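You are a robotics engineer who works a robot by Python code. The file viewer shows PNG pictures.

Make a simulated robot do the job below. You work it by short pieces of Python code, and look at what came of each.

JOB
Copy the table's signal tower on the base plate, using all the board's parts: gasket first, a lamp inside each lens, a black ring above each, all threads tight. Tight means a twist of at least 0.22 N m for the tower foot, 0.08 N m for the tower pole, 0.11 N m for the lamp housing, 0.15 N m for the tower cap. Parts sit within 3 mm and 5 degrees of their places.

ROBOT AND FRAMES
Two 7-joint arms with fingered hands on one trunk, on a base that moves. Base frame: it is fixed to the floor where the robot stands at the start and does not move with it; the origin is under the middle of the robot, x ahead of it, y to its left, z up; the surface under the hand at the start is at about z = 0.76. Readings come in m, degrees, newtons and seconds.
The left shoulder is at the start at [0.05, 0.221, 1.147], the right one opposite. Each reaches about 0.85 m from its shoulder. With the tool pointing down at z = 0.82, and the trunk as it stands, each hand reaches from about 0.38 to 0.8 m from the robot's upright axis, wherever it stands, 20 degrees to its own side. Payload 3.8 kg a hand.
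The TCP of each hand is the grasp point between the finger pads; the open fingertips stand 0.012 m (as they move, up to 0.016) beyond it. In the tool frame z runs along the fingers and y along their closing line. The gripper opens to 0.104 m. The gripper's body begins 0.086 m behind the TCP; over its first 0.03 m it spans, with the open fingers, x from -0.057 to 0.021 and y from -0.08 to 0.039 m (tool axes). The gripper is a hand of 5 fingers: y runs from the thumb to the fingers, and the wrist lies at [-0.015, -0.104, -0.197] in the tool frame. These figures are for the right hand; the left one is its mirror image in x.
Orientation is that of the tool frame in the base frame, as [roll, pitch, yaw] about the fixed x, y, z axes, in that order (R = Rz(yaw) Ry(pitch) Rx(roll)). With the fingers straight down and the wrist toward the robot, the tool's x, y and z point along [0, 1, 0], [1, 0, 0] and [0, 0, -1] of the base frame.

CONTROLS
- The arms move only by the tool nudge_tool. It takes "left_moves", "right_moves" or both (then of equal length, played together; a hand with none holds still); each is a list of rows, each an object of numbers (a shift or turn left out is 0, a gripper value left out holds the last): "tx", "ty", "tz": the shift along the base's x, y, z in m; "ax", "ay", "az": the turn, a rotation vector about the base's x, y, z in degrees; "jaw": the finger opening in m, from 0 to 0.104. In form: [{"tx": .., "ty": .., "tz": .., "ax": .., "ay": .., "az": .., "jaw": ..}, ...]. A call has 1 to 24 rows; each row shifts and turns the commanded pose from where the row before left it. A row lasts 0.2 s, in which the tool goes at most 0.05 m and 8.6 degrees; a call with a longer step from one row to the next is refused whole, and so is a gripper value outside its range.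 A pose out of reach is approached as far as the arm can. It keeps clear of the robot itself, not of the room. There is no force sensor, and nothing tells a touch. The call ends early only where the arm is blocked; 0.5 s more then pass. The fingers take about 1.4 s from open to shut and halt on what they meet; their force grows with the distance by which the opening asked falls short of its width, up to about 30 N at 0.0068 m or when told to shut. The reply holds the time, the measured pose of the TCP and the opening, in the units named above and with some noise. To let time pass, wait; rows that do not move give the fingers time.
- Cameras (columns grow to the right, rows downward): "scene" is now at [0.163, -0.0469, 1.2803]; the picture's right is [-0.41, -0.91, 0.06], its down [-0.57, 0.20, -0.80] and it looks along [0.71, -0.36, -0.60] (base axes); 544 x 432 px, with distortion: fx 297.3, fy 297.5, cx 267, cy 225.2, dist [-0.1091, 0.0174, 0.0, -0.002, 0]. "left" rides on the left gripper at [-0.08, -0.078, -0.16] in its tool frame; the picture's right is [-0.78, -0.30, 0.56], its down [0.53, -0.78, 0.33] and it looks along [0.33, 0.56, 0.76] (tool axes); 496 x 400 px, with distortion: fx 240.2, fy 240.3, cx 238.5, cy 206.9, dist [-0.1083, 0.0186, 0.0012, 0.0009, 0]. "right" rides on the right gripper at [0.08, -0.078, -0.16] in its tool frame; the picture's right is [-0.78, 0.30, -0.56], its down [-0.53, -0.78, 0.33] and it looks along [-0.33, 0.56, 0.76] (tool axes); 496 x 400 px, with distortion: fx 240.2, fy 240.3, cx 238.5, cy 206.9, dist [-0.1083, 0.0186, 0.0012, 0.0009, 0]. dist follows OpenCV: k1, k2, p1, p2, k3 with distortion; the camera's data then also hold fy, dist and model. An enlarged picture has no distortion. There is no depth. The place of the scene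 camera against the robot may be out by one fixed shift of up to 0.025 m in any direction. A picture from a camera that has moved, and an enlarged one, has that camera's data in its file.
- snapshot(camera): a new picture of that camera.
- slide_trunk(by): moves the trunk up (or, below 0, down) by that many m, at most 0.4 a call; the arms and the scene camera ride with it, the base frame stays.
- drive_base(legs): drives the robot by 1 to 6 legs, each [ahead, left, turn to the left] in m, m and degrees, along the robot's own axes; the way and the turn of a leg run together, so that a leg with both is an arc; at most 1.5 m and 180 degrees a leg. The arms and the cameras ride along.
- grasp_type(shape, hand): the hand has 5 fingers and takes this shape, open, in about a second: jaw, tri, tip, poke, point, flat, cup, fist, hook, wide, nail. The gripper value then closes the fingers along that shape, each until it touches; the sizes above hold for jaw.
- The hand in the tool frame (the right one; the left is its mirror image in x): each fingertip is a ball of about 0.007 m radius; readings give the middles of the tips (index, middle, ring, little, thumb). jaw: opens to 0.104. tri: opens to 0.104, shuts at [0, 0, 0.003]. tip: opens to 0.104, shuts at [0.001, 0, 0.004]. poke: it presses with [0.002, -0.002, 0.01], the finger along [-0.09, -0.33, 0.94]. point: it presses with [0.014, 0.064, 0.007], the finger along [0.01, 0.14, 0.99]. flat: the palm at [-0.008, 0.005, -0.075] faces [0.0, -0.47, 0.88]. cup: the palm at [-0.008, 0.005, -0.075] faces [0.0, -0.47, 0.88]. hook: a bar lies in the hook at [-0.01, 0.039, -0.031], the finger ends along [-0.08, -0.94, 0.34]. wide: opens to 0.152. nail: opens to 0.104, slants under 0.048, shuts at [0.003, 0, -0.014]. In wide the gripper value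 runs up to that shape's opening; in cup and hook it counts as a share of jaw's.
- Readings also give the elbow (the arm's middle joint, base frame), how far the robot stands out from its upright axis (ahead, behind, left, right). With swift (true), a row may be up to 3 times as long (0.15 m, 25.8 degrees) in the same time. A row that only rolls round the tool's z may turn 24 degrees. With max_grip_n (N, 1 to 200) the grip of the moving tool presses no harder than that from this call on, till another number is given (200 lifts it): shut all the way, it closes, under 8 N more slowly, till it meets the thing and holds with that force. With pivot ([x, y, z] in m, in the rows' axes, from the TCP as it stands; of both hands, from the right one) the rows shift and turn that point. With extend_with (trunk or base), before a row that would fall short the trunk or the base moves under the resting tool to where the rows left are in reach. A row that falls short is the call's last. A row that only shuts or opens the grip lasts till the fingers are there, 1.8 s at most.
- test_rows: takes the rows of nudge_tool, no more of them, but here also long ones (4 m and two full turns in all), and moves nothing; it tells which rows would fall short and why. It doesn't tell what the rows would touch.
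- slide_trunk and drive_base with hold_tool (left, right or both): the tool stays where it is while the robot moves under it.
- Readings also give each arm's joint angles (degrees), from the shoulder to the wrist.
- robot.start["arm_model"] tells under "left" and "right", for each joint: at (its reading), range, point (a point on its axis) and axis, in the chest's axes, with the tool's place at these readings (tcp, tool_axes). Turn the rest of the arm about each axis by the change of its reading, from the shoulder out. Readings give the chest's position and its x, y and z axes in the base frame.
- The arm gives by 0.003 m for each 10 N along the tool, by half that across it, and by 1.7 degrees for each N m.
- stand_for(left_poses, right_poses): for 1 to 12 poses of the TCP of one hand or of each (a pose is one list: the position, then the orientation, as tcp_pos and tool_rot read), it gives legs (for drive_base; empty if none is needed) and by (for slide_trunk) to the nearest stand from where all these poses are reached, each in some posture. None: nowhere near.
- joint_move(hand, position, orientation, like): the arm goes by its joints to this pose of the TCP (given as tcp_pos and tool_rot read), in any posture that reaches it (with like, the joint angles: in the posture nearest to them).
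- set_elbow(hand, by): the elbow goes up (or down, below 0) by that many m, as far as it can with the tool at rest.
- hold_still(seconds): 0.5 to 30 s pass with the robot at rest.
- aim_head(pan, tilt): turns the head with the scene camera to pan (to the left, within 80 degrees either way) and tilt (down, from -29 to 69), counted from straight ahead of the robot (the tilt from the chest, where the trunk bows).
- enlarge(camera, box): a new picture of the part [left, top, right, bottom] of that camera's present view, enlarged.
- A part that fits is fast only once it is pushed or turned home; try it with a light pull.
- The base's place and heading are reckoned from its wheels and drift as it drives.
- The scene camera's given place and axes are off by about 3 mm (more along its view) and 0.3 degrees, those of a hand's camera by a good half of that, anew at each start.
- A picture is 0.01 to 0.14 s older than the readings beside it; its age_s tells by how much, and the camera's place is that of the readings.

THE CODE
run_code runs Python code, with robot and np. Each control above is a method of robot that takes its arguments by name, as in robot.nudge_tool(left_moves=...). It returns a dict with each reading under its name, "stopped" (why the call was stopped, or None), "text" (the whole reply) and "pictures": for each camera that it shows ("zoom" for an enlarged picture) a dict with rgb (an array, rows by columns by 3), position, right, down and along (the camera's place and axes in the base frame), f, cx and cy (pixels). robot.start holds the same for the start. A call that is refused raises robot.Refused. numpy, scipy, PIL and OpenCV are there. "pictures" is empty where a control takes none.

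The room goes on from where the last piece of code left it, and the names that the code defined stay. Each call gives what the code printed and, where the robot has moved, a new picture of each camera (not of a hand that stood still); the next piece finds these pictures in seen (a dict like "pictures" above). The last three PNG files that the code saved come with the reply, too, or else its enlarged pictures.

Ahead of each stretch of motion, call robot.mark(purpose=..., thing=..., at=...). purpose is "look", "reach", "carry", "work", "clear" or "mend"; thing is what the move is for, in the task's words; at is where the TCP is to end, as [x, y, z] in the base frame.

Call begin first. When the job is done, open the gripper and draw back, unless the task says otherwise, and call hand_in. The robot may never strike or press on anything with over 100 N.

Request:
begin()

```text
The code runs in /workdir/runs/start0.
time: 0.0
left_tcp_pos: [0.4621, 0.012, 1.0564]
left_tool_rot: [180.0, 0.0, 90.0]
left_finger_gap: 0.1037
left_shape: jaw
left_fingertips: [[-0.0065, 0.0586, 0.0038], [0.0112, 0.0596, 0.0035], [0.0273, 0.06, -0.0003], [0.0431, 0.0567, -0.0196], [0.0, -0.0593, 0.002]]
left_joint angles: [80.2, 20.9, -54.5, 116.3, 44.7, -115.2, 68.1]
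left_elbow: [0.3242, 0.304, 1.0798]
right_tcp_pos: [0.4603, -0.3885, 1.0887]
right_tool_rot: [179.9, 0.0, 90.0]
right_finger_gap: 0.1036
right_shape: jaw
right_fingertips: [[0.006, 0.0575, 0.0029], [-0.0106, 0.0582, 0.0042], [-0.028, 0.0592, -0.0005], [-0.0427, 0.0565, -0.0197], [-0.0006, -0.0592, 0.0022]]
right_joint angles: [32.8, 102.7, -7.0, 115.4, 93.3, -67.2, 25.4]
right_elbow: [0.0528, -0.5054, 1.2124]
trunk travel left (down, up): [-0.225, 0.231]
robot x, y, heading: [0.0011, 0.0005, 0.2]
stands out: [0.538, 0.375, 0.367, 0.577]
chest position: [0.0103, 0.0001, 1.1516]
chest axes: [[0.99, 0.0, -0.1411], [0.0, 1.0, 0.0001], [0.1411, -0.0001, 0.99]]
head pan, tilt: [-24.6, 29.5]
at 0 s; pictures: scene, right, left
```

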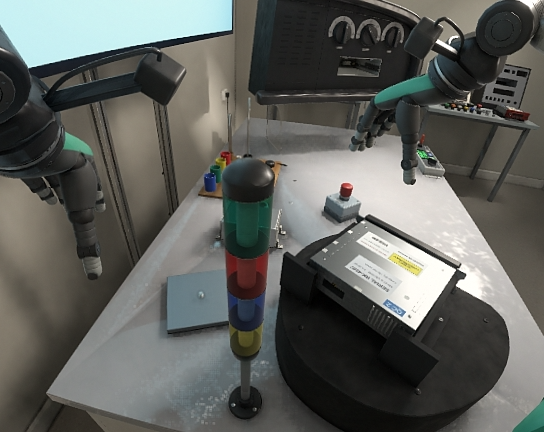

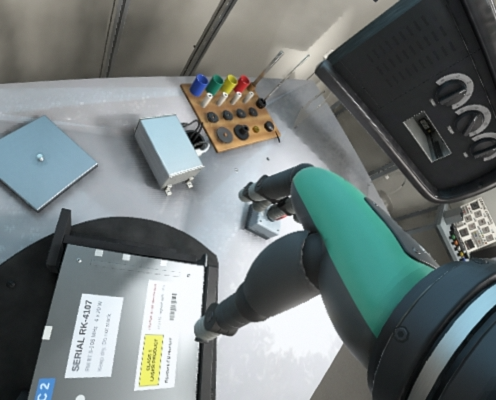

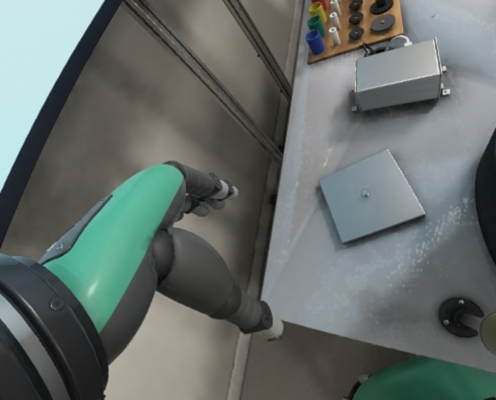

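```python
import pickle, json
from PIL import Image
print(robot.start.keys())
print(robot.start['arm_model'])
for k,p in robot.start['pictures'].items():
    print(k,{a:b for a,b in p.items() if a!='rgb'})
    Image.fromarray(p['rgb']).resize((p['rgb'].shape[1]*2,p['rgb'].shape[0]*2),Image.LANCZOS).save(f's0_{k}.png')
```

```text
dict_keys(['stopped', 'text', 'time', 'left_tcp_pos', 'left_tool_rot', 'left_finger_gap', 'left_shape', 'left_fingertips', 'left_joint angles', 'left_elbow', 'right_tcp_pos', 'right_tool_rot', 'right_finger_gap', 'right_shape', 'right_fingertips', 'right_joint angles', 'right_elbow', 'trunk travel left (down, up)', 'robot x, y, heading', 'stands out', 'chest position', 'chest axes', 'head pan, tilt', 'pictures', 'arm_model'])
{'left': {'at': [80.18, 20.85, -54.48, 116.26, 44.74, -115.17, 68.06], 'range': [[-66.0, 170.0], [-23.0, 147.0], [-147.0, 147.0], [2.0, 144.0], [-164.0, 164.0], [-115.0, 115.0], [-172.0, 172.0]], 'point': [[0.0397, 0.1522, 0.0002], [0.0397, 0.2212, 0.0002], [0.1204, 0.2524, -0.0137], [0.32, 0.3027, -0.0308], [0.3429, 0.214, 0.0285], [0.3289, 0.0268, 0.1488], [0.3679, 0.0268, 0.11]], 'axis': [[0.0, -1.0, 0.0001], [0.1703, 0.0001, 0.9854], [-0.9208, -0.356, 0.1592], [0.0652, -0.543, -0.8372], [0.0626, 0.8395, -0.5397], [-0.6547, -0.3736, -0.6571], [-0.7084, 0.0, 0.7058]], 'slides': [False, False, False, False, False, False, False], 'tcp': [0.4601, 0.0118, -0.0317], 'tool_axes': [[0.0, 1.0, 0.0], [0.99, 0.0, 0.141], [0.141, 0.0, -0.99]]}, 'right': {'at': [32.78, 102.7, -6.99, 115.41, 93.31, -67.15, 25.35], 'range': [[-66.0, 170.0], [-23.0, 147.0], [-147.0, 147.0], [2.0, 144.0], [-164.0, 164.0], [-115.0, 115.0], [-172.0, 172.0]], 'point': [[0.0397, -0.152, 0.0002], [0.0397, -0.221, 0.0002], [0.0293, -0.3065, 0.0164], [0.0315,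 -0.5067, 0.0672], [0.1303, -0.4917, 0.1109], [0.3227, -0.4037, 0.1813], [0.3617, -0.4037, 0.1425]], 'axis': [[0.0, -1.0, 0.0001], [-0.8406, 0.0, -0.5416], [-0.1191, -0.9755, 0.1849], [-0.4221, 0.2183, 0.8799], [0.8628, 0.3945, 0.3161], [0.302, -0.9037, 0.3034], [0.7085, -0.0002, -0.7057]], 'slides': [False, False, False, False, False, False, False], 'tcp': [0.454, -0.3887, 0.0008], 'tool_axes': [[0.0002, 1.0, 0.0], [0.99, -0.0002, 0.1412], [0.1412, -0.0001, -0.99]]}}
scene {'position': array([ 0.163 , -0.0469,  1.2803]), 'right': array([-0.4118, -0.9094,  0.0586]), 'down': array([-0.5655,  0.2046, -0.799 ]), 'along': array([ 0.7146, -0.3621, -0.5985]), 'f': 297.3, 'cx': 267.0, 'cy': 225.2, 'fy': 297.5, 'dist': array([-0.1091,  0.0174,  0.    , -0.002 ,  0.    ]), 'model': 'radial', 'age_s': 0.049}
right {'position': array([ 0.3839, -0.3101,  1.2476]), 'right': array([ 0.2957, -0.7757,  0.5575]), 'down': array([-0.7762, -0.5353, -0.3332]), 'along': array([ 0.5569, -0.3342, -0.7603]), 'f': 240.2, 'cx': 238.5, 'cy': 206.9, 'fy': 240.3, 'dist': array([-0.1083,  0.0186,  0.0012,  0.0009,  0.    ]), 'model': 'radial', 'age_s': 0.048}
left {'position': array([ 0.3854, -0.068 ,  1.2172]), 'right': array([-0.2973, -0.7753, -0.5574]), 'down': array([-0.7764,  0.536 , -0.3315]), 'along': array([ 0.5556,  0.3342, -0.7612]), 'f': 240.2, 'cx': 238.5, 'cy': 206.9, 'fy': 240.3, 'dist': array([-0.1083,  0.0186,  0.0012,  0.0009,  0.    ]), 'model': 'radial', 'age_s': 0.041}
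at 0 s; pictures: s0_scene.png, s0_right.png, s0_left.png
```

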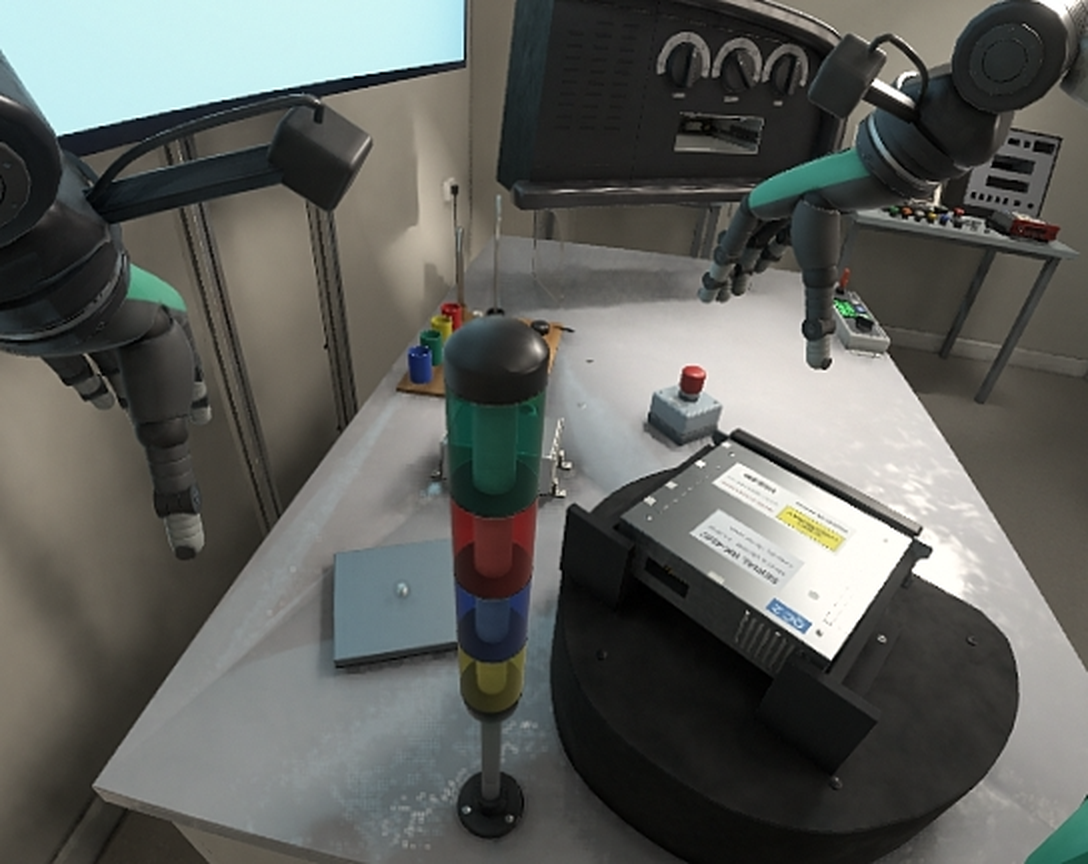

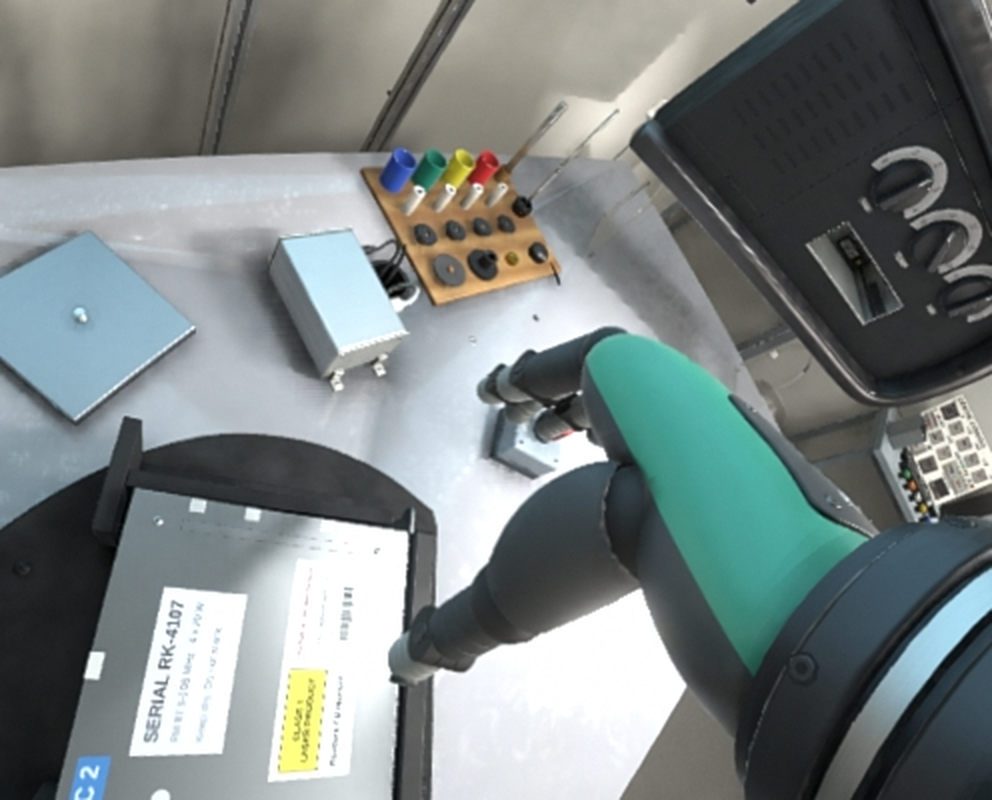

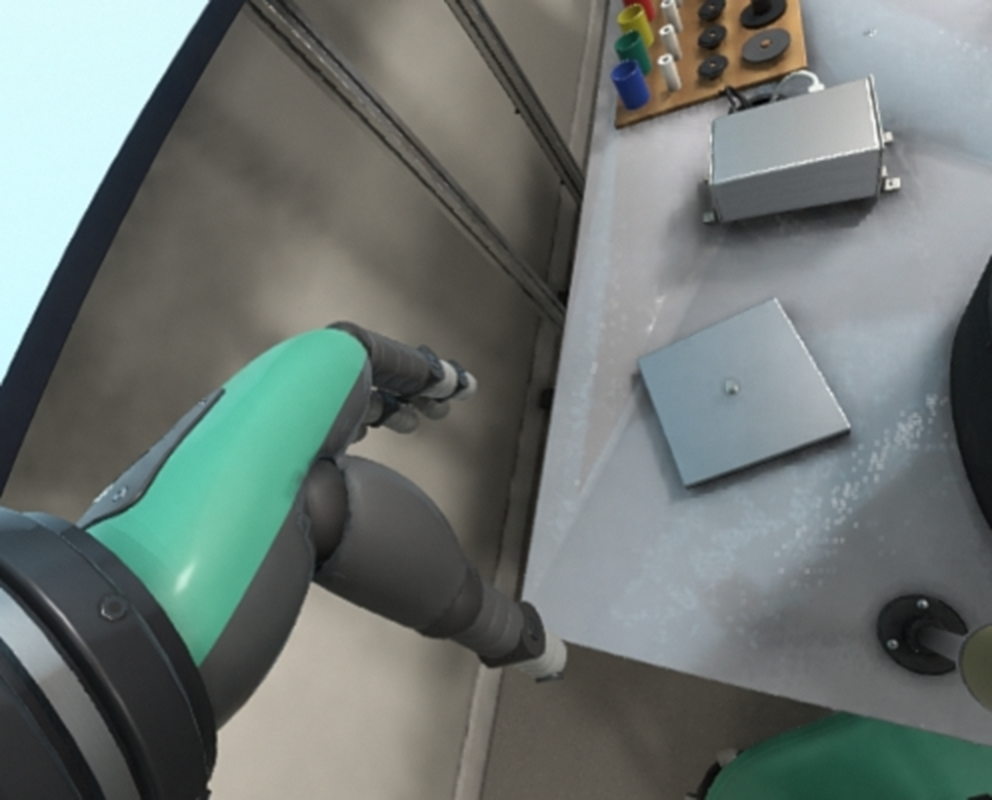

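```python
Z={}
Z['r_board']=robot.enlarge(camera='right',box=[170,40,320,165])['pictures']['zoom']
Z['l_board']=robot.enlarge(camera='left',box=[290,0,420,100])['pictures']['zoom']
Z['s_board']=robot.enlarge(camera='scene',box=[185,105,305,205])['pictures']['zoom']
for k,p in Z.items(): print(k,p['rgb'].shape,{a:b for a,b in p.items() if a!='rgb'})
```

```text
r_board (394, 496, 3) {'position': array([ 0.3839, -0.3101,  1.2476]), 'right': array([ 0.2957, -0.7757,  0.5575]), 'down': array([-0.7762, -0.5353, -0.3332]), 'along': array([ 0.5569, -0.3342, -0.7603]), 'f': 691.8, 'cx': 228.0, 'cy': 515.2, 'age_s': 0.048}
l_board (394, 496, 3) {'position': array([ 0.3854, -0.068 ,  1.2172]), 'right': array([-0.2973, -0.7753, -0.5574]), 'down': array([-0.7764,  0.536 , -0.3315]), 'along': array([ 0.5556,  0.3342, -0.7612]), 'f': 733.0, 'cx': -151.5, 'cy': 729.7, 'age_s': 0.041}
s_board (435, 544, 3) {'position': array([ 0.163 , -0.0469,  1.2803]), 'right': array([-0.4118, -0.9094,  0.0586]), 'down': array([-0.5655,  0.2046, -0.799 ]), 'along': array([ 0.7146, -0.3621, -0.5985]), 'f': 1256.2, 'cx': 367.0, 'cy': 520.6, 'age_s': 0.049}
at 0 s; pictures: 002_zoom.png, 003_zoom.png, 004_zoom.png
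```

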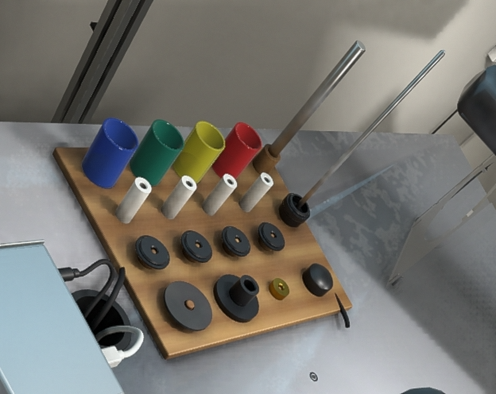

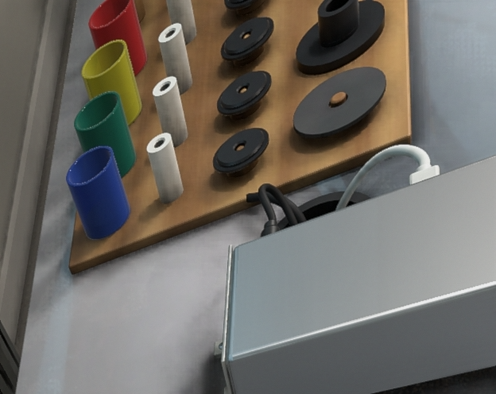

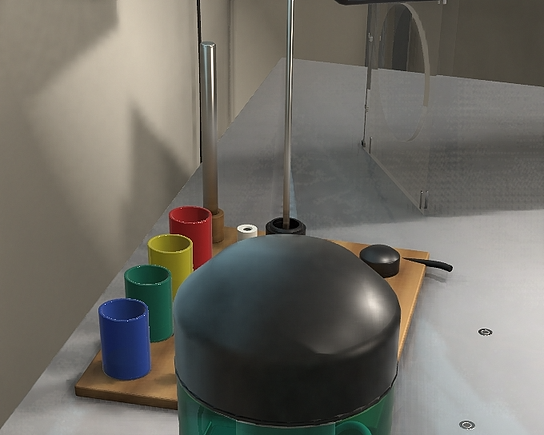

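```python
import cv2
from scipy.spatial.transform import Rotation as Rot
def save(p,name,s=2):
    im=Image.fromarray(p['rgb']); im.resize((int(im.width*s),int(im.height*s)),Image.LANCZOS).save(name)
def zoom(cam,box,name=None,s=2):
    p=robot.enlarge(camera=cam,box=[int(b) for b in box])['pictures']['zoom']
    if name: save(p,name+'.png',s); Z[name]=p
    return p
zoom('right',[205,100,288,160],'r_b1')
zoom('right',[185,60,268,120],'r_b2')
zoom('right',[235,45,318,115],'r_b3')
```

```text
at 0 s; pictures: r_b1.png, r_b2.png, r_b3.png
```

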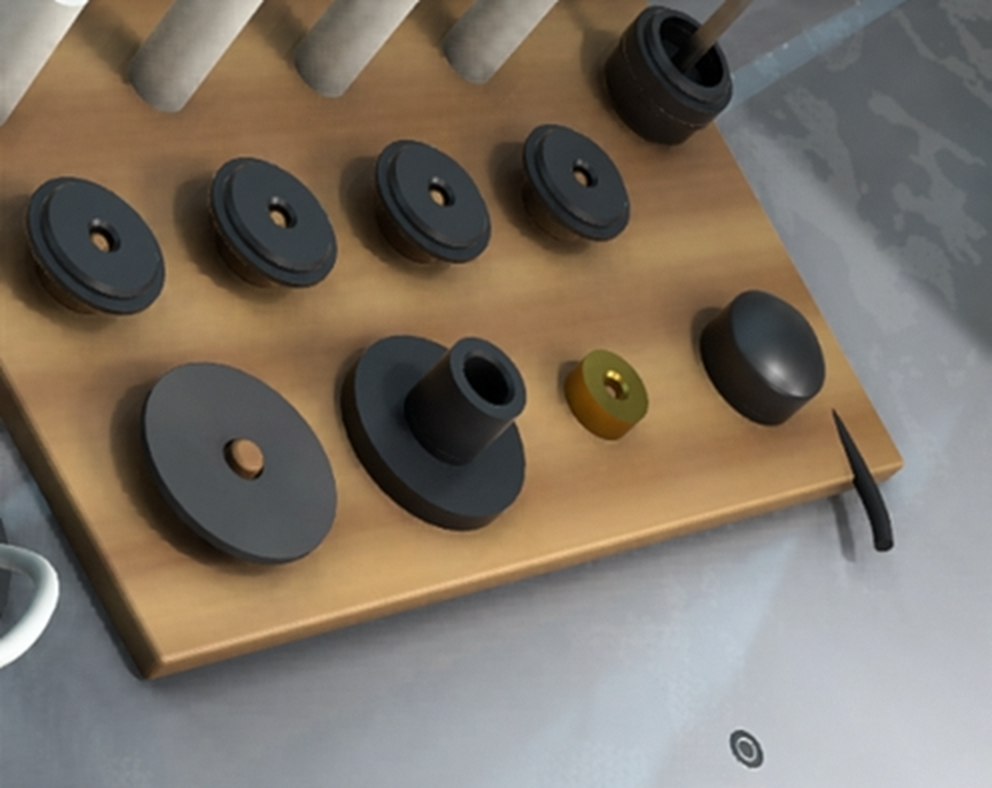

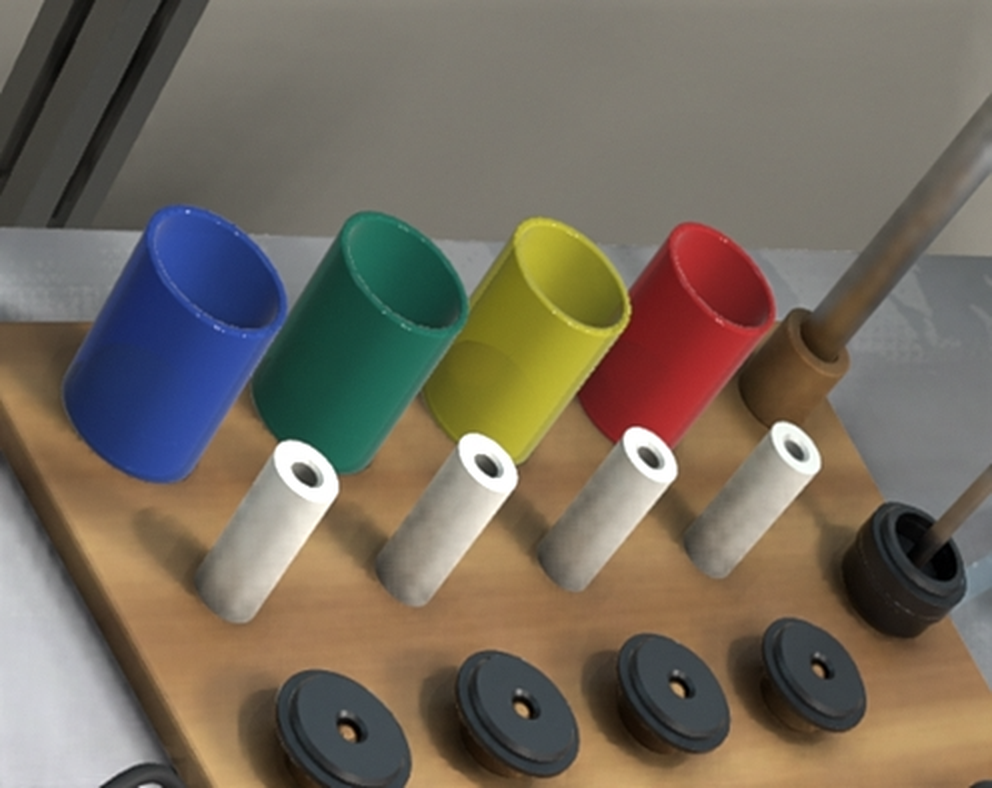

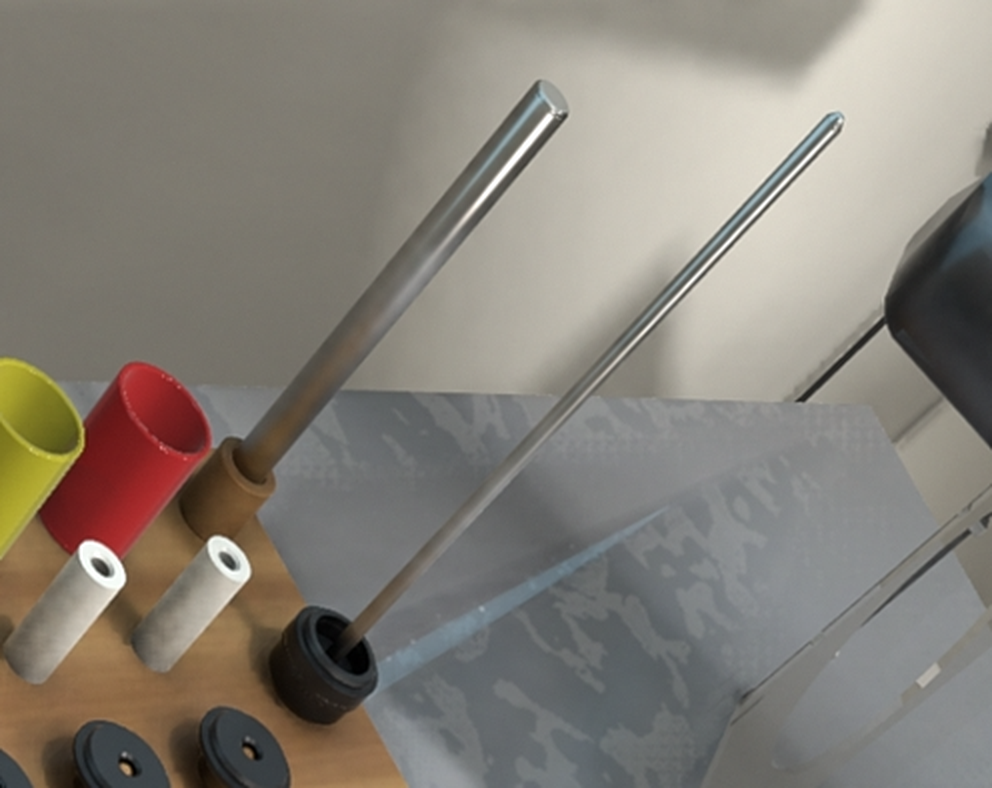

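```python
zoom('scene',[190,150,310,290],'s_t1')
zoom('scene',[190,280,310,430],'s_t2')
zoom('left',[315,145,430,250],'l_plate')
```

```text
at 0 s; pictures: s_t1.png, s_t2.png, l_plate.png
```

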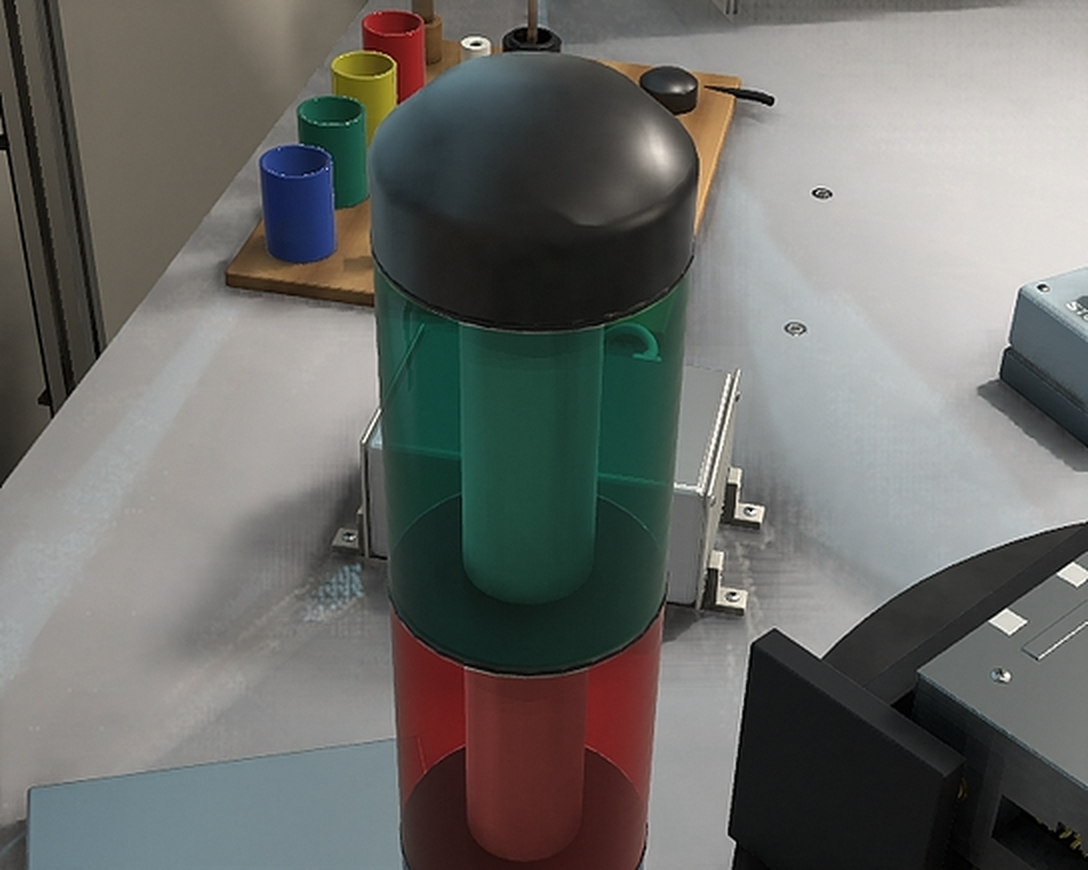

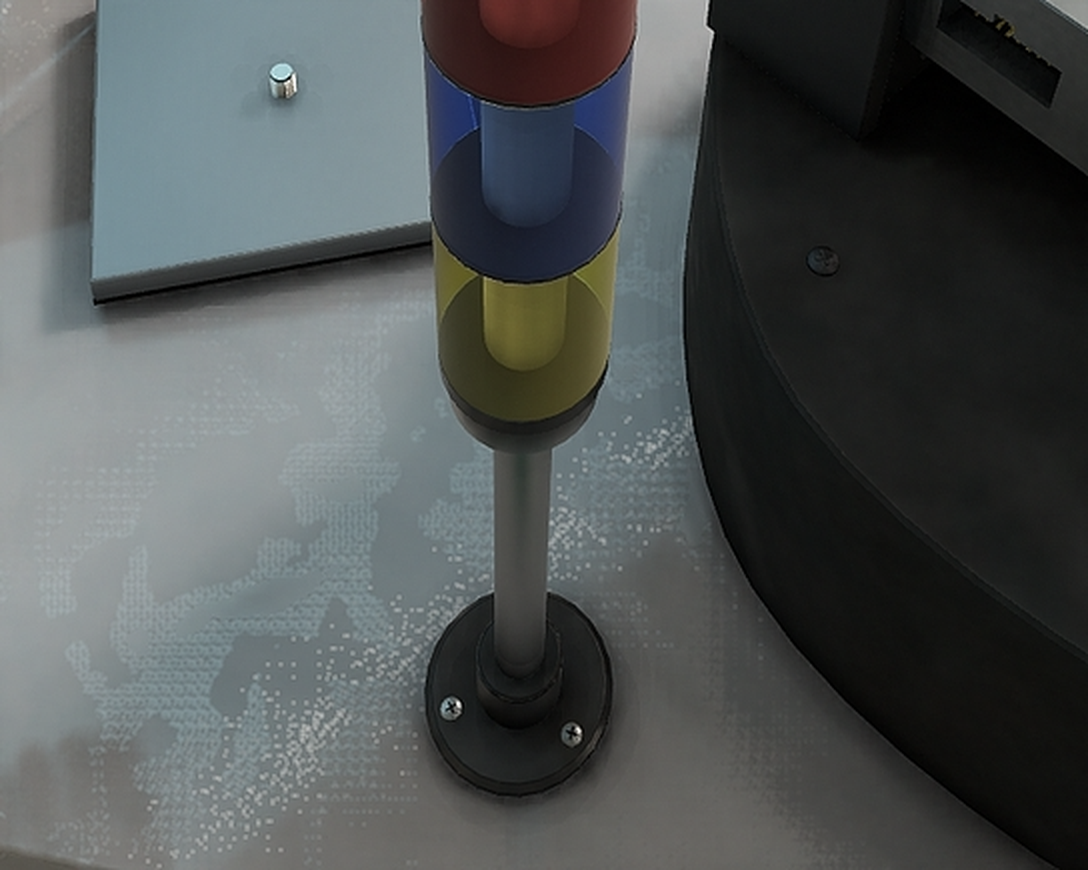

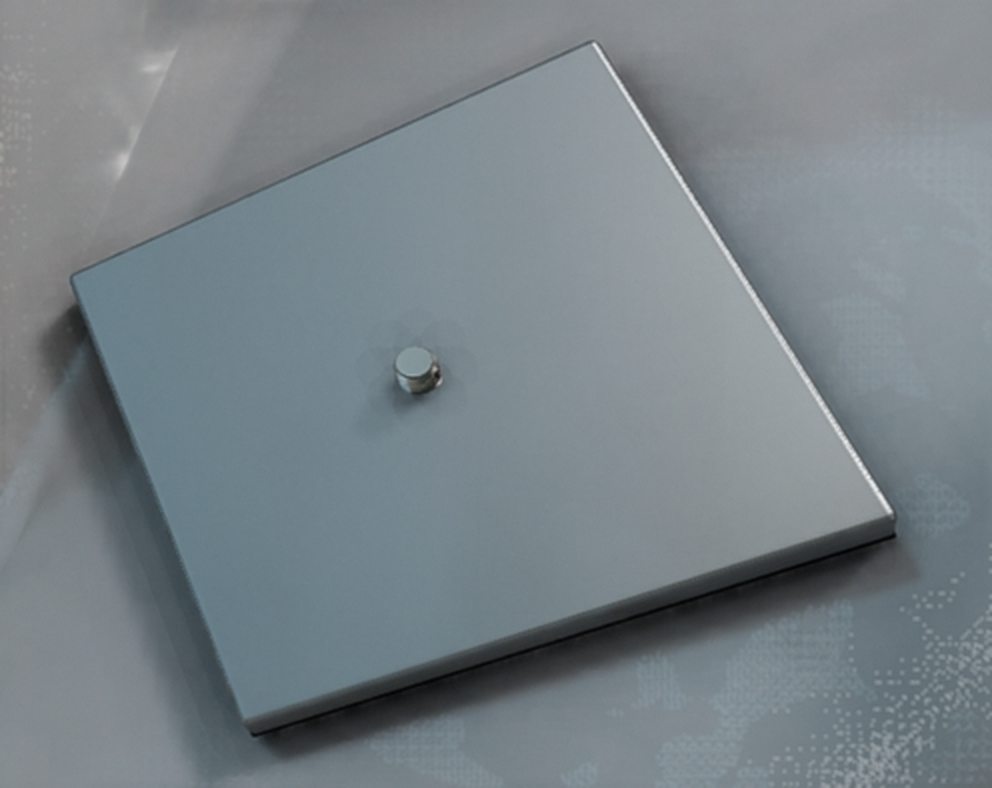

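```python
np.set_printoptions(precision=4,suppress=True,linewidth=160)
def Kof(p): return np.array([[p['f'],0,p['cx']],[0,p.get('fy',p['f']),p['cy']],[0,0,1.]])
def Rof(p):
    M=np.array([p['right'],p['down'],p['along']]).T
    u,s,vt=np.linalg.svd(M); return u@vt
def ray(p,u,v,s=1):
    u=(u+.5)/s-.5; v=(v+.5)/s-.5
    if 'dist' in p:
        q=cv2.undistortPointsIter(np.array([[[u,v]]],float),Kof(p),np.array(p['dist'],float),None,None,(3,50,1e-9))[0,0]
    else: q=[(u-p['cx'])/p['f'],(v-p['cy'])/p['f']]
    d=Rof(p)@np.array([q[0],q[1],1.]); return np.array(p['position'],float),d/np.linalg.norm(d)
def proj(p,X,s=1):
    X=np.atleast_2d(np.array(X,float)); c=(X-p['position'])@Rof(p)
    uv=cv2.projectPoints(c,np.zeros(3),np.zeros(3),Kof(p),np.array(p.get('dist',np.zeros(5)),float))[0][:,0]
    return (uv+.5)*s-.5
def onz(p,u,v,z,s=1):
    o,d=ray(p,u,v,s); return o+d*(z-o[2])/d[2]
def tri(*rs):
    A=np.zeros((3,3));b=np.zeros(3)
    for o,d in rs:
        M=np.eye(3)-np.outer(d,d);A+=M;b+=M@o
    X=np.linalg.solve(A,b)
    return X,[round(float(np.linalg.norm(np.cross(X-o,d)))*1000,1) for o,d in rs]
S0=robot.start['pictures']
zoom('right',[0,105,110,215],'r_plate')
zoom('left',[295,0,412,75],'l_b1')
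zoom('left',[415,270,496,370],'l_foot')
print(tri(ray(Z['l_plate'],414,361,2),ray(Z['s_t2'],282,72,2)))
```

```text
(array([ 0.5545, -0.1124,  0.8203]), [1.4, 1.4])
at 0 s; pictures: r_plate.png, l_b1.png, l_foot.png
```

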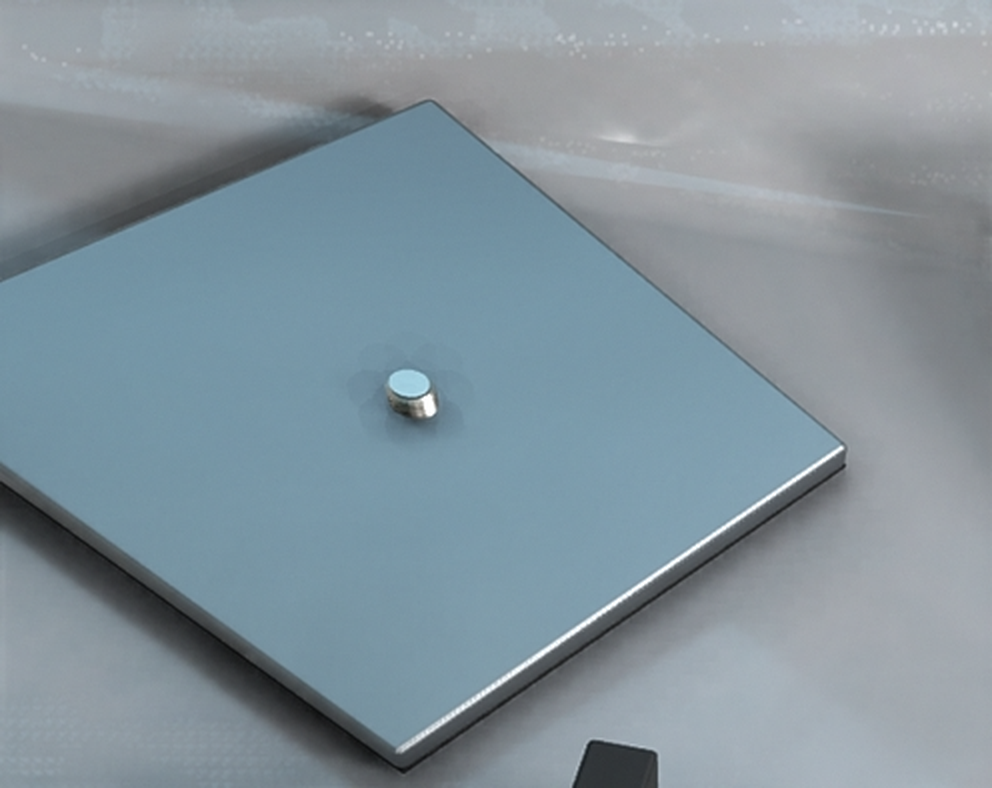

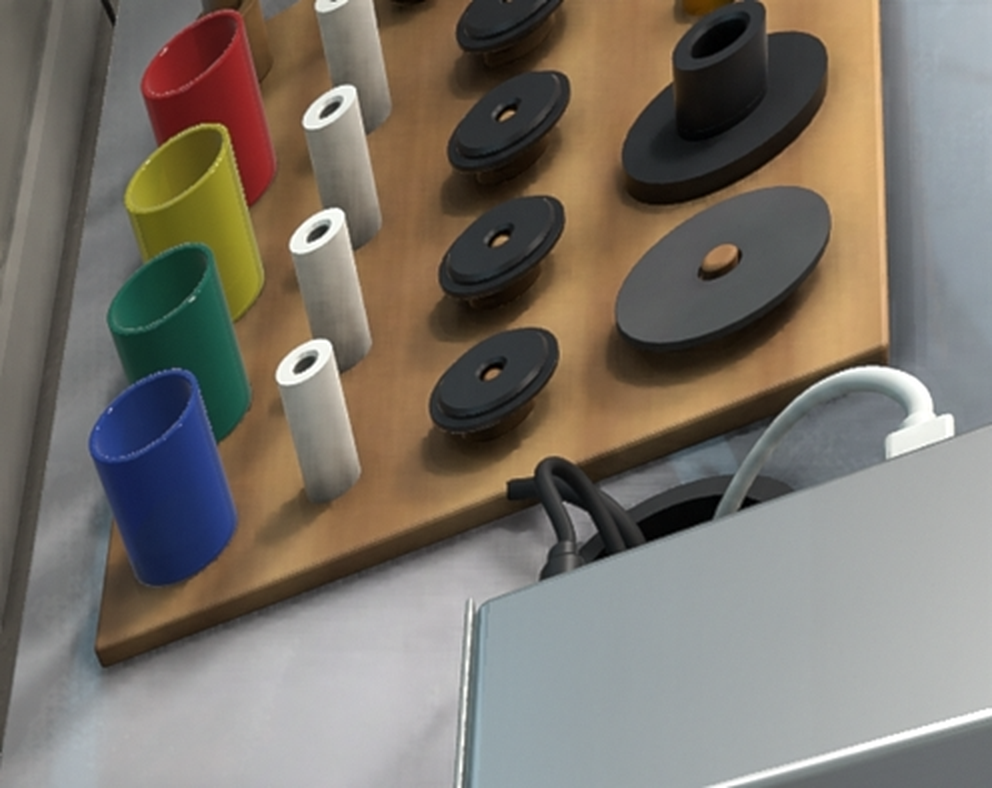

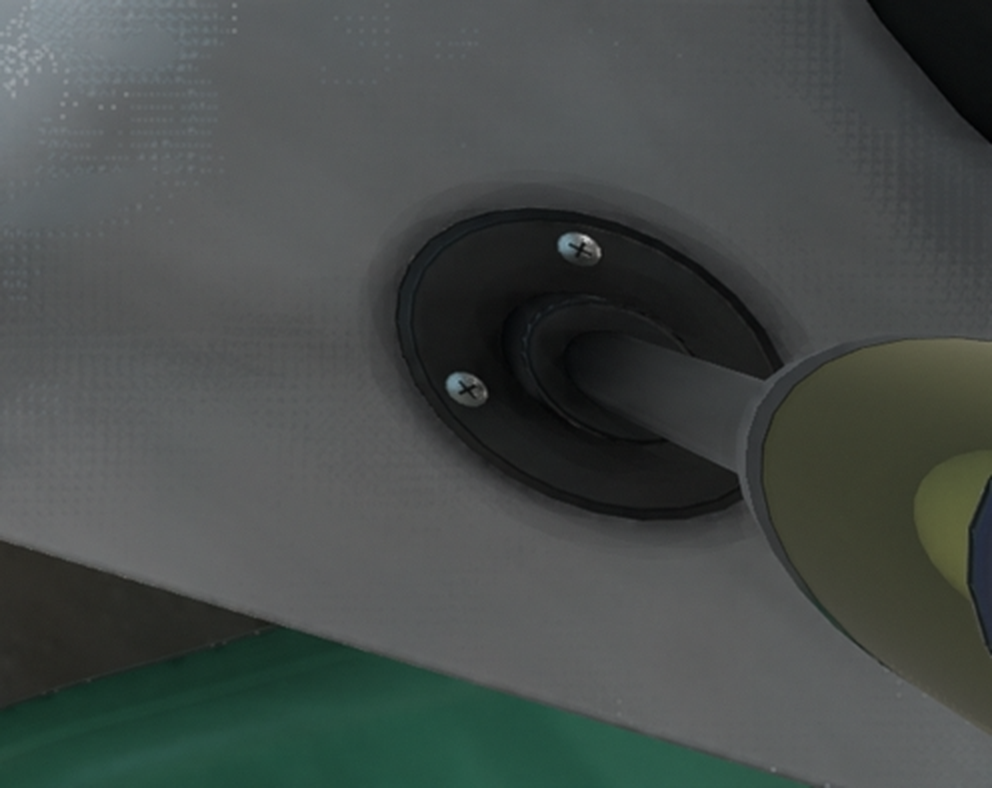

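```python
def T(name,*a):
    X,e=tri(*[ray(Z[k],u,v,2) for k,u,v in a]); print(name,X,e); return X
G={}
G['stud']=T('stud',('l_plate',414,361),('r_plate',408,383))
T('pc far-left',('l_plate',72,277),('r_plate',431,100))
T('pc far',('l_plate',594,42),('r_plate',845,446))
T('pc right',('l_plate',893,515),('r_plate',399,752))
T('pc right bottom',('l_plate',896,537),('r_plate',402,772))
G['gasket']=T('gasket peg',('l_b1',719,258),('r_b1',247,457))
G['foot']=T('foot top',('l_b1',720,37),('r_b1',487,376))
T('ring1',('l_b1',491,368),('r_b1',104,238))
T('ring2',('l_b1',500,236),('r_b1',282,212))
T('ring3',('l_b1',507,109),('r_b1',441,192))
T('lamp1',('l_b1',305,362),('r_b2',306,471))
T('lamp2',('l_b1',317,232),('r_b2',487,463))
T('lamp3',('l_b1',331,107),('r_b2',649,455))
T('blue',('l_b1',145,415),('r_b2',217,269))
T('green',('l_b1',161,288),('r_b2',405,271))
T('yellow',('l_b1',177,168),('r_b2',573,274))
T('red',('l_b1',193,53),('r_b2',722,276))
T('board corner',('l_b1',886,343),('r_b1',160,664))
T('board corner bottom',('l_b1',888,364),('r_b1',148,680))
```

```text
stud [ 0.5687 -0.118   0.7843] [1.0, 1.0]
pc far-left [ 0.6496 -0.0626  0.7724] [1.0, 1.0]
pc far [ 0.6237 -0.1986  0.7737] [0.7, 0.7]
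pc right [ 0.4885 -0.1737  0.7726] [0.5, 0.5]
pc right bottom [ 0.487  -0.174   0.7608] [0.3, 0.3]
gasket peg [ 0.9067 -0.3963  0.7853] [1.3, 1.3]
foot top [ 0.9661 -0.4368  0.8021] [0.5, 0.5]
ring1 [ 0.9322 -0.3412  0.7882] [1.4, 1.4]
ring2 [ 0.9807 -0.3742  0.7892] [0.8, 0.8]
ring3 [ 1.0297 -0.4075  0.7897] [1.0, 1.0]
lamp1 [ 0.9585 -0.2993  0.8171] [1.1, 1.1]
lamp2 [ 1.0085 -0.3326  0.8167] [1.1, 1.1]
lamp3 [ 1.056  -0.3657  0.818 ] [1.0, 1.0]
blue [ 0.9847 -0.2579  0.8243] [1.0, 1.0]
green [ 1.0346 -0.2912  0.8243] [1.0, 1.0]
yellow [ 1.0844 -0.3247  0.8241] [0.9, 0.9]
red [ 1.1314 -0.3575  0.8254] [1.0, 1.0]
board corner [ 0.8474 -0.4037  0.7724] [1.5, 1.5]
board corner bottom [ 0.8473 -0.4043  0.7656] [1.4, 1.4]
at 0 s; pictures: none, as the robot has not moved
```

```python
L0,R0,C0=S0['left'],S0['right'],S0['scene']
for n,(u,v) in dict(corner=(521,627),edge_far=(610,20),edge_near=(990,742)).items(): print(n,onz(L0,u,v,.76,2))
for n,(u,v) in dict(e1=(0,167),e2=(360,152),e3=(610,160),far=(745,365),right1=(686,695),right2=(622,795)).items(): print('R',n,onz(R0,u,v,.76,2))
for n,(u,v) in dict(corner=(95,787),farleft=(495,236),near=(330,862),right=(1086,680),right2=(890,355),far2=(700,258)).items(): print('S',n,onz(C0,u,v,.76,2))
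print('model foot',onz(Z['l_foot'],595,362,.765,2))
print('scene stud resid',proj(Z['s_t2'],G['stud'],2))
# scene shift
def shiftfit(pairs):
    A=np.zeros((3,3));b=np.zeros(3)
    for (o,d),X in pairs:
        M=np.eye(3)-np.outer(d,d);A+=M;b+=M@(X-o)
    return np.linalg.solve(A,b)
scr1,_=tri(ray(Z['l_foot'],466,389,2),ray(Z['s_t2'],451,708,2)); print(scr1,onz(Z['l_foot'],466,389,.768,2))
pairs=[(ray(Z['s_t2'],282,72,2),G['stud']),(ray(Z['s_t2'],451,708,2),onz(Z['l_foot'],466,389,.768,2)),(ray(Z['s_t1'],296,163,2),np.array([0.9847,-0.2579,0.8243])),(ray(Z['s_t1'],393,24,2),np.array([1.1314,-0.3575,0.8254]))]
sh=shiftfit(pairs);print('shift',sh,[np.linalg.norm(np.cross(X-o-sh,d)) for (o,d),X in pairs])
print('box',T('boxtop c',('l_b1',478,603),('r_b1',0,0)) if 0 else '')
for n,a,b in [('box1',(711,122),(351,229)),('box2',(869,79),(404,335)),('box3',(881,147),(335,358)),('box4',(712,183),(277,241))]:
    print(n,tri(ray(L0,*a,2),ray(R0,*b,2)))
```

```text
corner [0.4697 0.1718 0.76  ]
edge_far [ 1.2272 -0.3424  0.76  ]
edge_near [ 0.271  -0.1225  0.76  ]
R e1 [0.6597 0.0448 0.76  ]
R e2 [ 1.0155 -0.1946  0.76  ]
R e3 [ 1.6361 -0.6162  0.76  ]
R far [ 1.3626 -1.185   0.76  ]
R right1 [ 0.5303 -1.0108  0.76  ]
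R right2 [ 0.3777 -0.8987  0.76  ]
S corner [0.4803 0.1821 0.76  ]
S farleft [ 1.7587 -0.6789  0.76  ]
S near [0.3555 0.0056 0.76  ]
S right [ 0.1834 -0.7702  0.76  ]
S right2 [ 0.8356 -1.2257  0.76  ]
S far2 [ 1.4503 -1.1771  0.76  ]
model foot [ 0.3397 -0.1275  0.765 ]
scene stud resid [[297.9233 101.497 ]]
[ 0.3441 -0.1036  0.7874] [ 0.3422 -0.1062  0.768 ]
shift [-0.0052 -0.0049 -0.013 ] [np.float64(0.0010826683768176385), np.float64(0.0024344463812317), np.float64(0.0014894505485434412), np.float64(0.0020431216697657777)]
box 
box1 (array([ 0.8069, -0.2629,  0.8285]), [0.8, 0.8])
box2 (array([ 0.7259, -0.3767,  0.8293]), [2.6, 2.6])
box3 (array([ 0.6516, -0.3274,  0.8321]), [4.8, 4.8])
box4 (array([ 0.7274, -0.2141,  0.8345]), [3.7, 3.7])
at 0 s; pictures: none, as the robot has not moved
```

```python
robot.mark(purpose='look',thing='room beside the table',at=[0.4621,0.012,1.0564])
r=robot.aim_head(pan=25,tilt=35)
print(r['text'])
p=robot.snapshot(camera='scene')['pictures']['scene']; Z['s_left']=p; save(p,'s_left.png')
```

```text
time: 1.6
left_tcp_pos: [0.4621, 0.012, 1.0564]
left_tool_rot: [180.0, 0.0, 90.0]
left_finger_gap: 0.1037
left_shape: jaw
left_fingertips: [[-0.0065, 0.0586, 0.0038], [0.0112, 0.0596, 0.0035], [0.0273, 0.06, -0.0003], [0.0431, 0.0567, -0.0196], [0.0, -0.0593, 0.002]]
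left_joint angles: [80.2, 20.9, -54.5, 116.3, 44.7, -115.2, 68.1]
left_elbow: [0.3242, 0.304, 1.0798]
right_tcp_pos: [0.4603, -0.3885, 1.0888]
right_tool_rot: [179.9, 0.0, 90.0]
right_finger_gap: 0.1036
right_shape: jaw
right_fingertips: [[0.006, 0.0575, 0.0029], [-0.0106, 0.0582, 0.0042], [-0.028, 0.0592, -0.0005], [-0.0427, 0.0565, -0.0197], [-0.0006, -0.0592, 0.0022]]
right_joint angles: [32.8, 102.7, -7.0, 115.4, 93.3, -67.2, 25.4]
right_elbow: [0.0528, -0.5054, 1.2124]
trunk travel left (down, up): [-0.225, 0.231]
robot x, y, heading: [0.0011, 0.0005, 0.2]
stands out: [0.538, 0.375, 0.367, 0.577]
chest position: [0.0103, 0.0001, 1.1516]
chest axes: [[0.99, 0.0, -0.141], [0.0, 1.0, 0.0001], [0.141, -0.0001, 0.99]]
head pan, tilt: [25.0, 35.1]
at 2 s; pictures: scene, s_left.png
```

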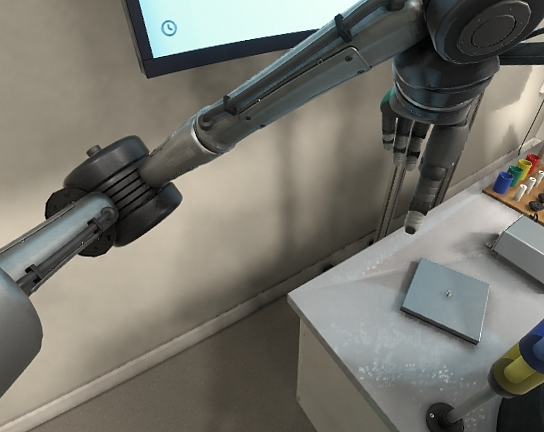

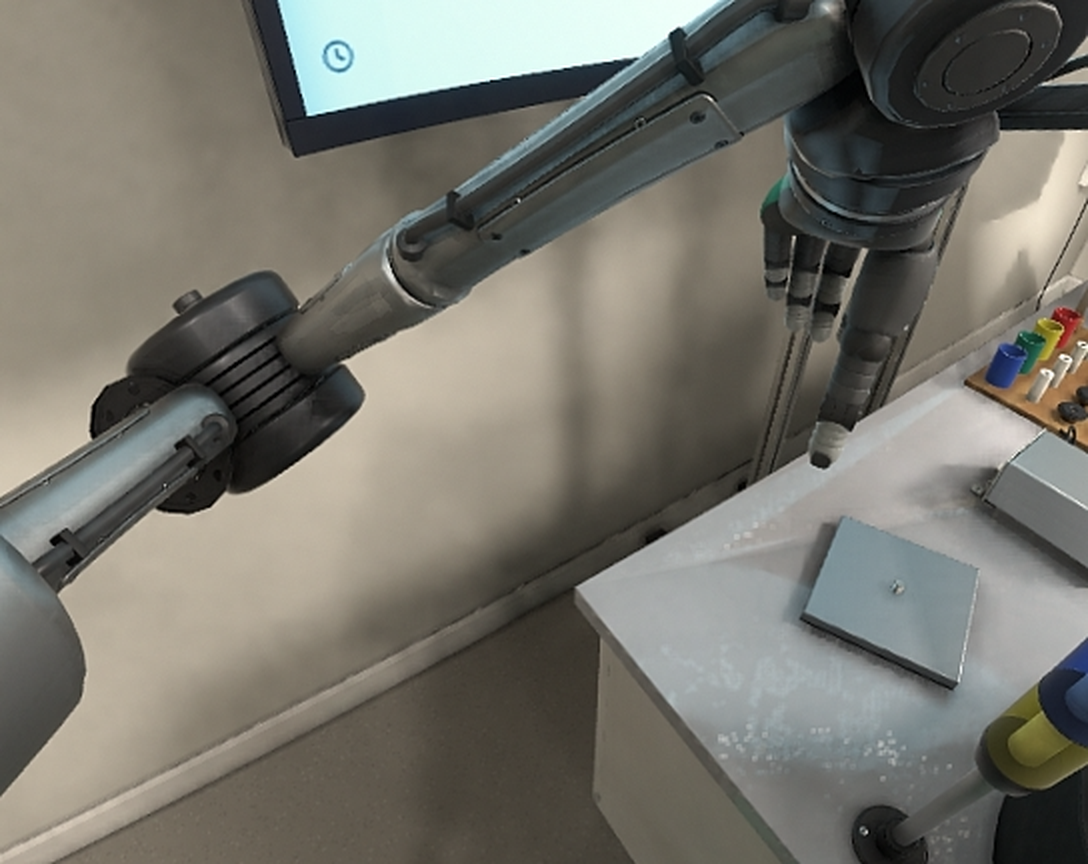

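```python
p=Z['s_left']; p['position']=p['position']+sh
O=np.array([0.470,0.172]); a=np.arctan2(-0.1946-0.172,1.0155-0.47); print(np.degrees(a))
e1=np.array([np.cos(a),np.sin(a)]); e2=np.array([np.sin(a),-np.cos(a)])
def uv(X): d=np.array(X[:2])-O; return np.array([d@e1,d@e2])
for q in [(60,862),(250,765),(400,690),(560,608)]:
    X=onz(p,*q,0,2); print('wallbase',X,uv(X))
for q in [(655,540)]:
    X=onz(p,*q,0.03,2); print('wheel',X,uv(X))
X=onz(p,575,590,.76,2);print('corner',X,uv(X))
for q in [(455,798),(520,560),(545,410),(565,300)]:
    X=onz(L0,*q,0.0,2); print('L wallbase',X,uv(X))
print('robot',uv([0,0]),'stud',uv(G['stud']),'gasket',uv(G['gasket']),'model',uv([.3397,-.1275]))
for X in [(0.1834,-0.7702),(0.8356,-1.2257),(1.4503,-1.1771),(1.7587,-0.6789),(.271,-.1225)]: print(uv(X))
```

```text
-33.90283730359099
wallbase [-0.0741  1.0623  0.    ] [-0.9482 -0.4354]
wallbase [0.2606 0.8368 0.    ] [-0.5447 -0.435 ]
wallbase [0.5415 0.6354 0.    ] [-0.1991 -0.4245]
wallbase [0.8789 0.3892 0.    ] [ 0.2182 -0.4083]
wheel [1.1442 0.2312 0.03  ] [ 0.5266 -0.4252]
corner [0.4643 0.1728 0.76  ] [-0.0052  0.0025]
L wallbase [0.2738 0.9286 0.    ] [-0.5848 -0.5185]
L wallbase [0.7743 0.5044 0.    ] [ 0.0672 -0.4456]
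L wallbase [1.1431 0.2524 0.    ] [ 0.5138 -0.4422]
L wallbase [1.4529 0.0295 0.    ] [ 0.8952 -0.43  ]
robot [-0.2942  0.4049] stud [0.2437 0.1857] gasket [0.6795 0.2281] model [0.0589 0.3213]
[0.2877 0.9419]
[1.0831 0.9561]
[1.5661 0.5729]
[ 1.5442 -0.0126]
[-0.0009  0.3554]
at 2 s; pictures: none, as the robot has not moved
```

```python
import time
def q(**k):
    try:
        r=robot.stand_for(**k); return r
    except Exception as e: return {'text':str(e)}
for name,P in dict(gasket=[0.9067,-0.3963,0.80],blue=[0.9847,-0.2579,0.82],red=[1.1314,-0.3575,0.82],stud=[0.5687,-0.118,0.80],top=[0.5687,-0.118,1.2]).items():
    for h in ['left','right']:
        r=q(**{h+'_poses':[P+[180,0,56]]}); print(name,h,r['text'][:400])
```

```text
gasket left legs: None
by: None
gasket right legs: None
by: None
blue left legs: None
by: None
blue right legs: None
by: None
red left legs: None
by: None
red right legs: None
by: None
stud left legs: []
by: -0.1
stud right legs: []
by: 0.0
top left legs: [[0.0, 0.0, -15.0]]
by: 0.2
top right legs: []
by: 0.1
at 2 s; pictures: scene
```

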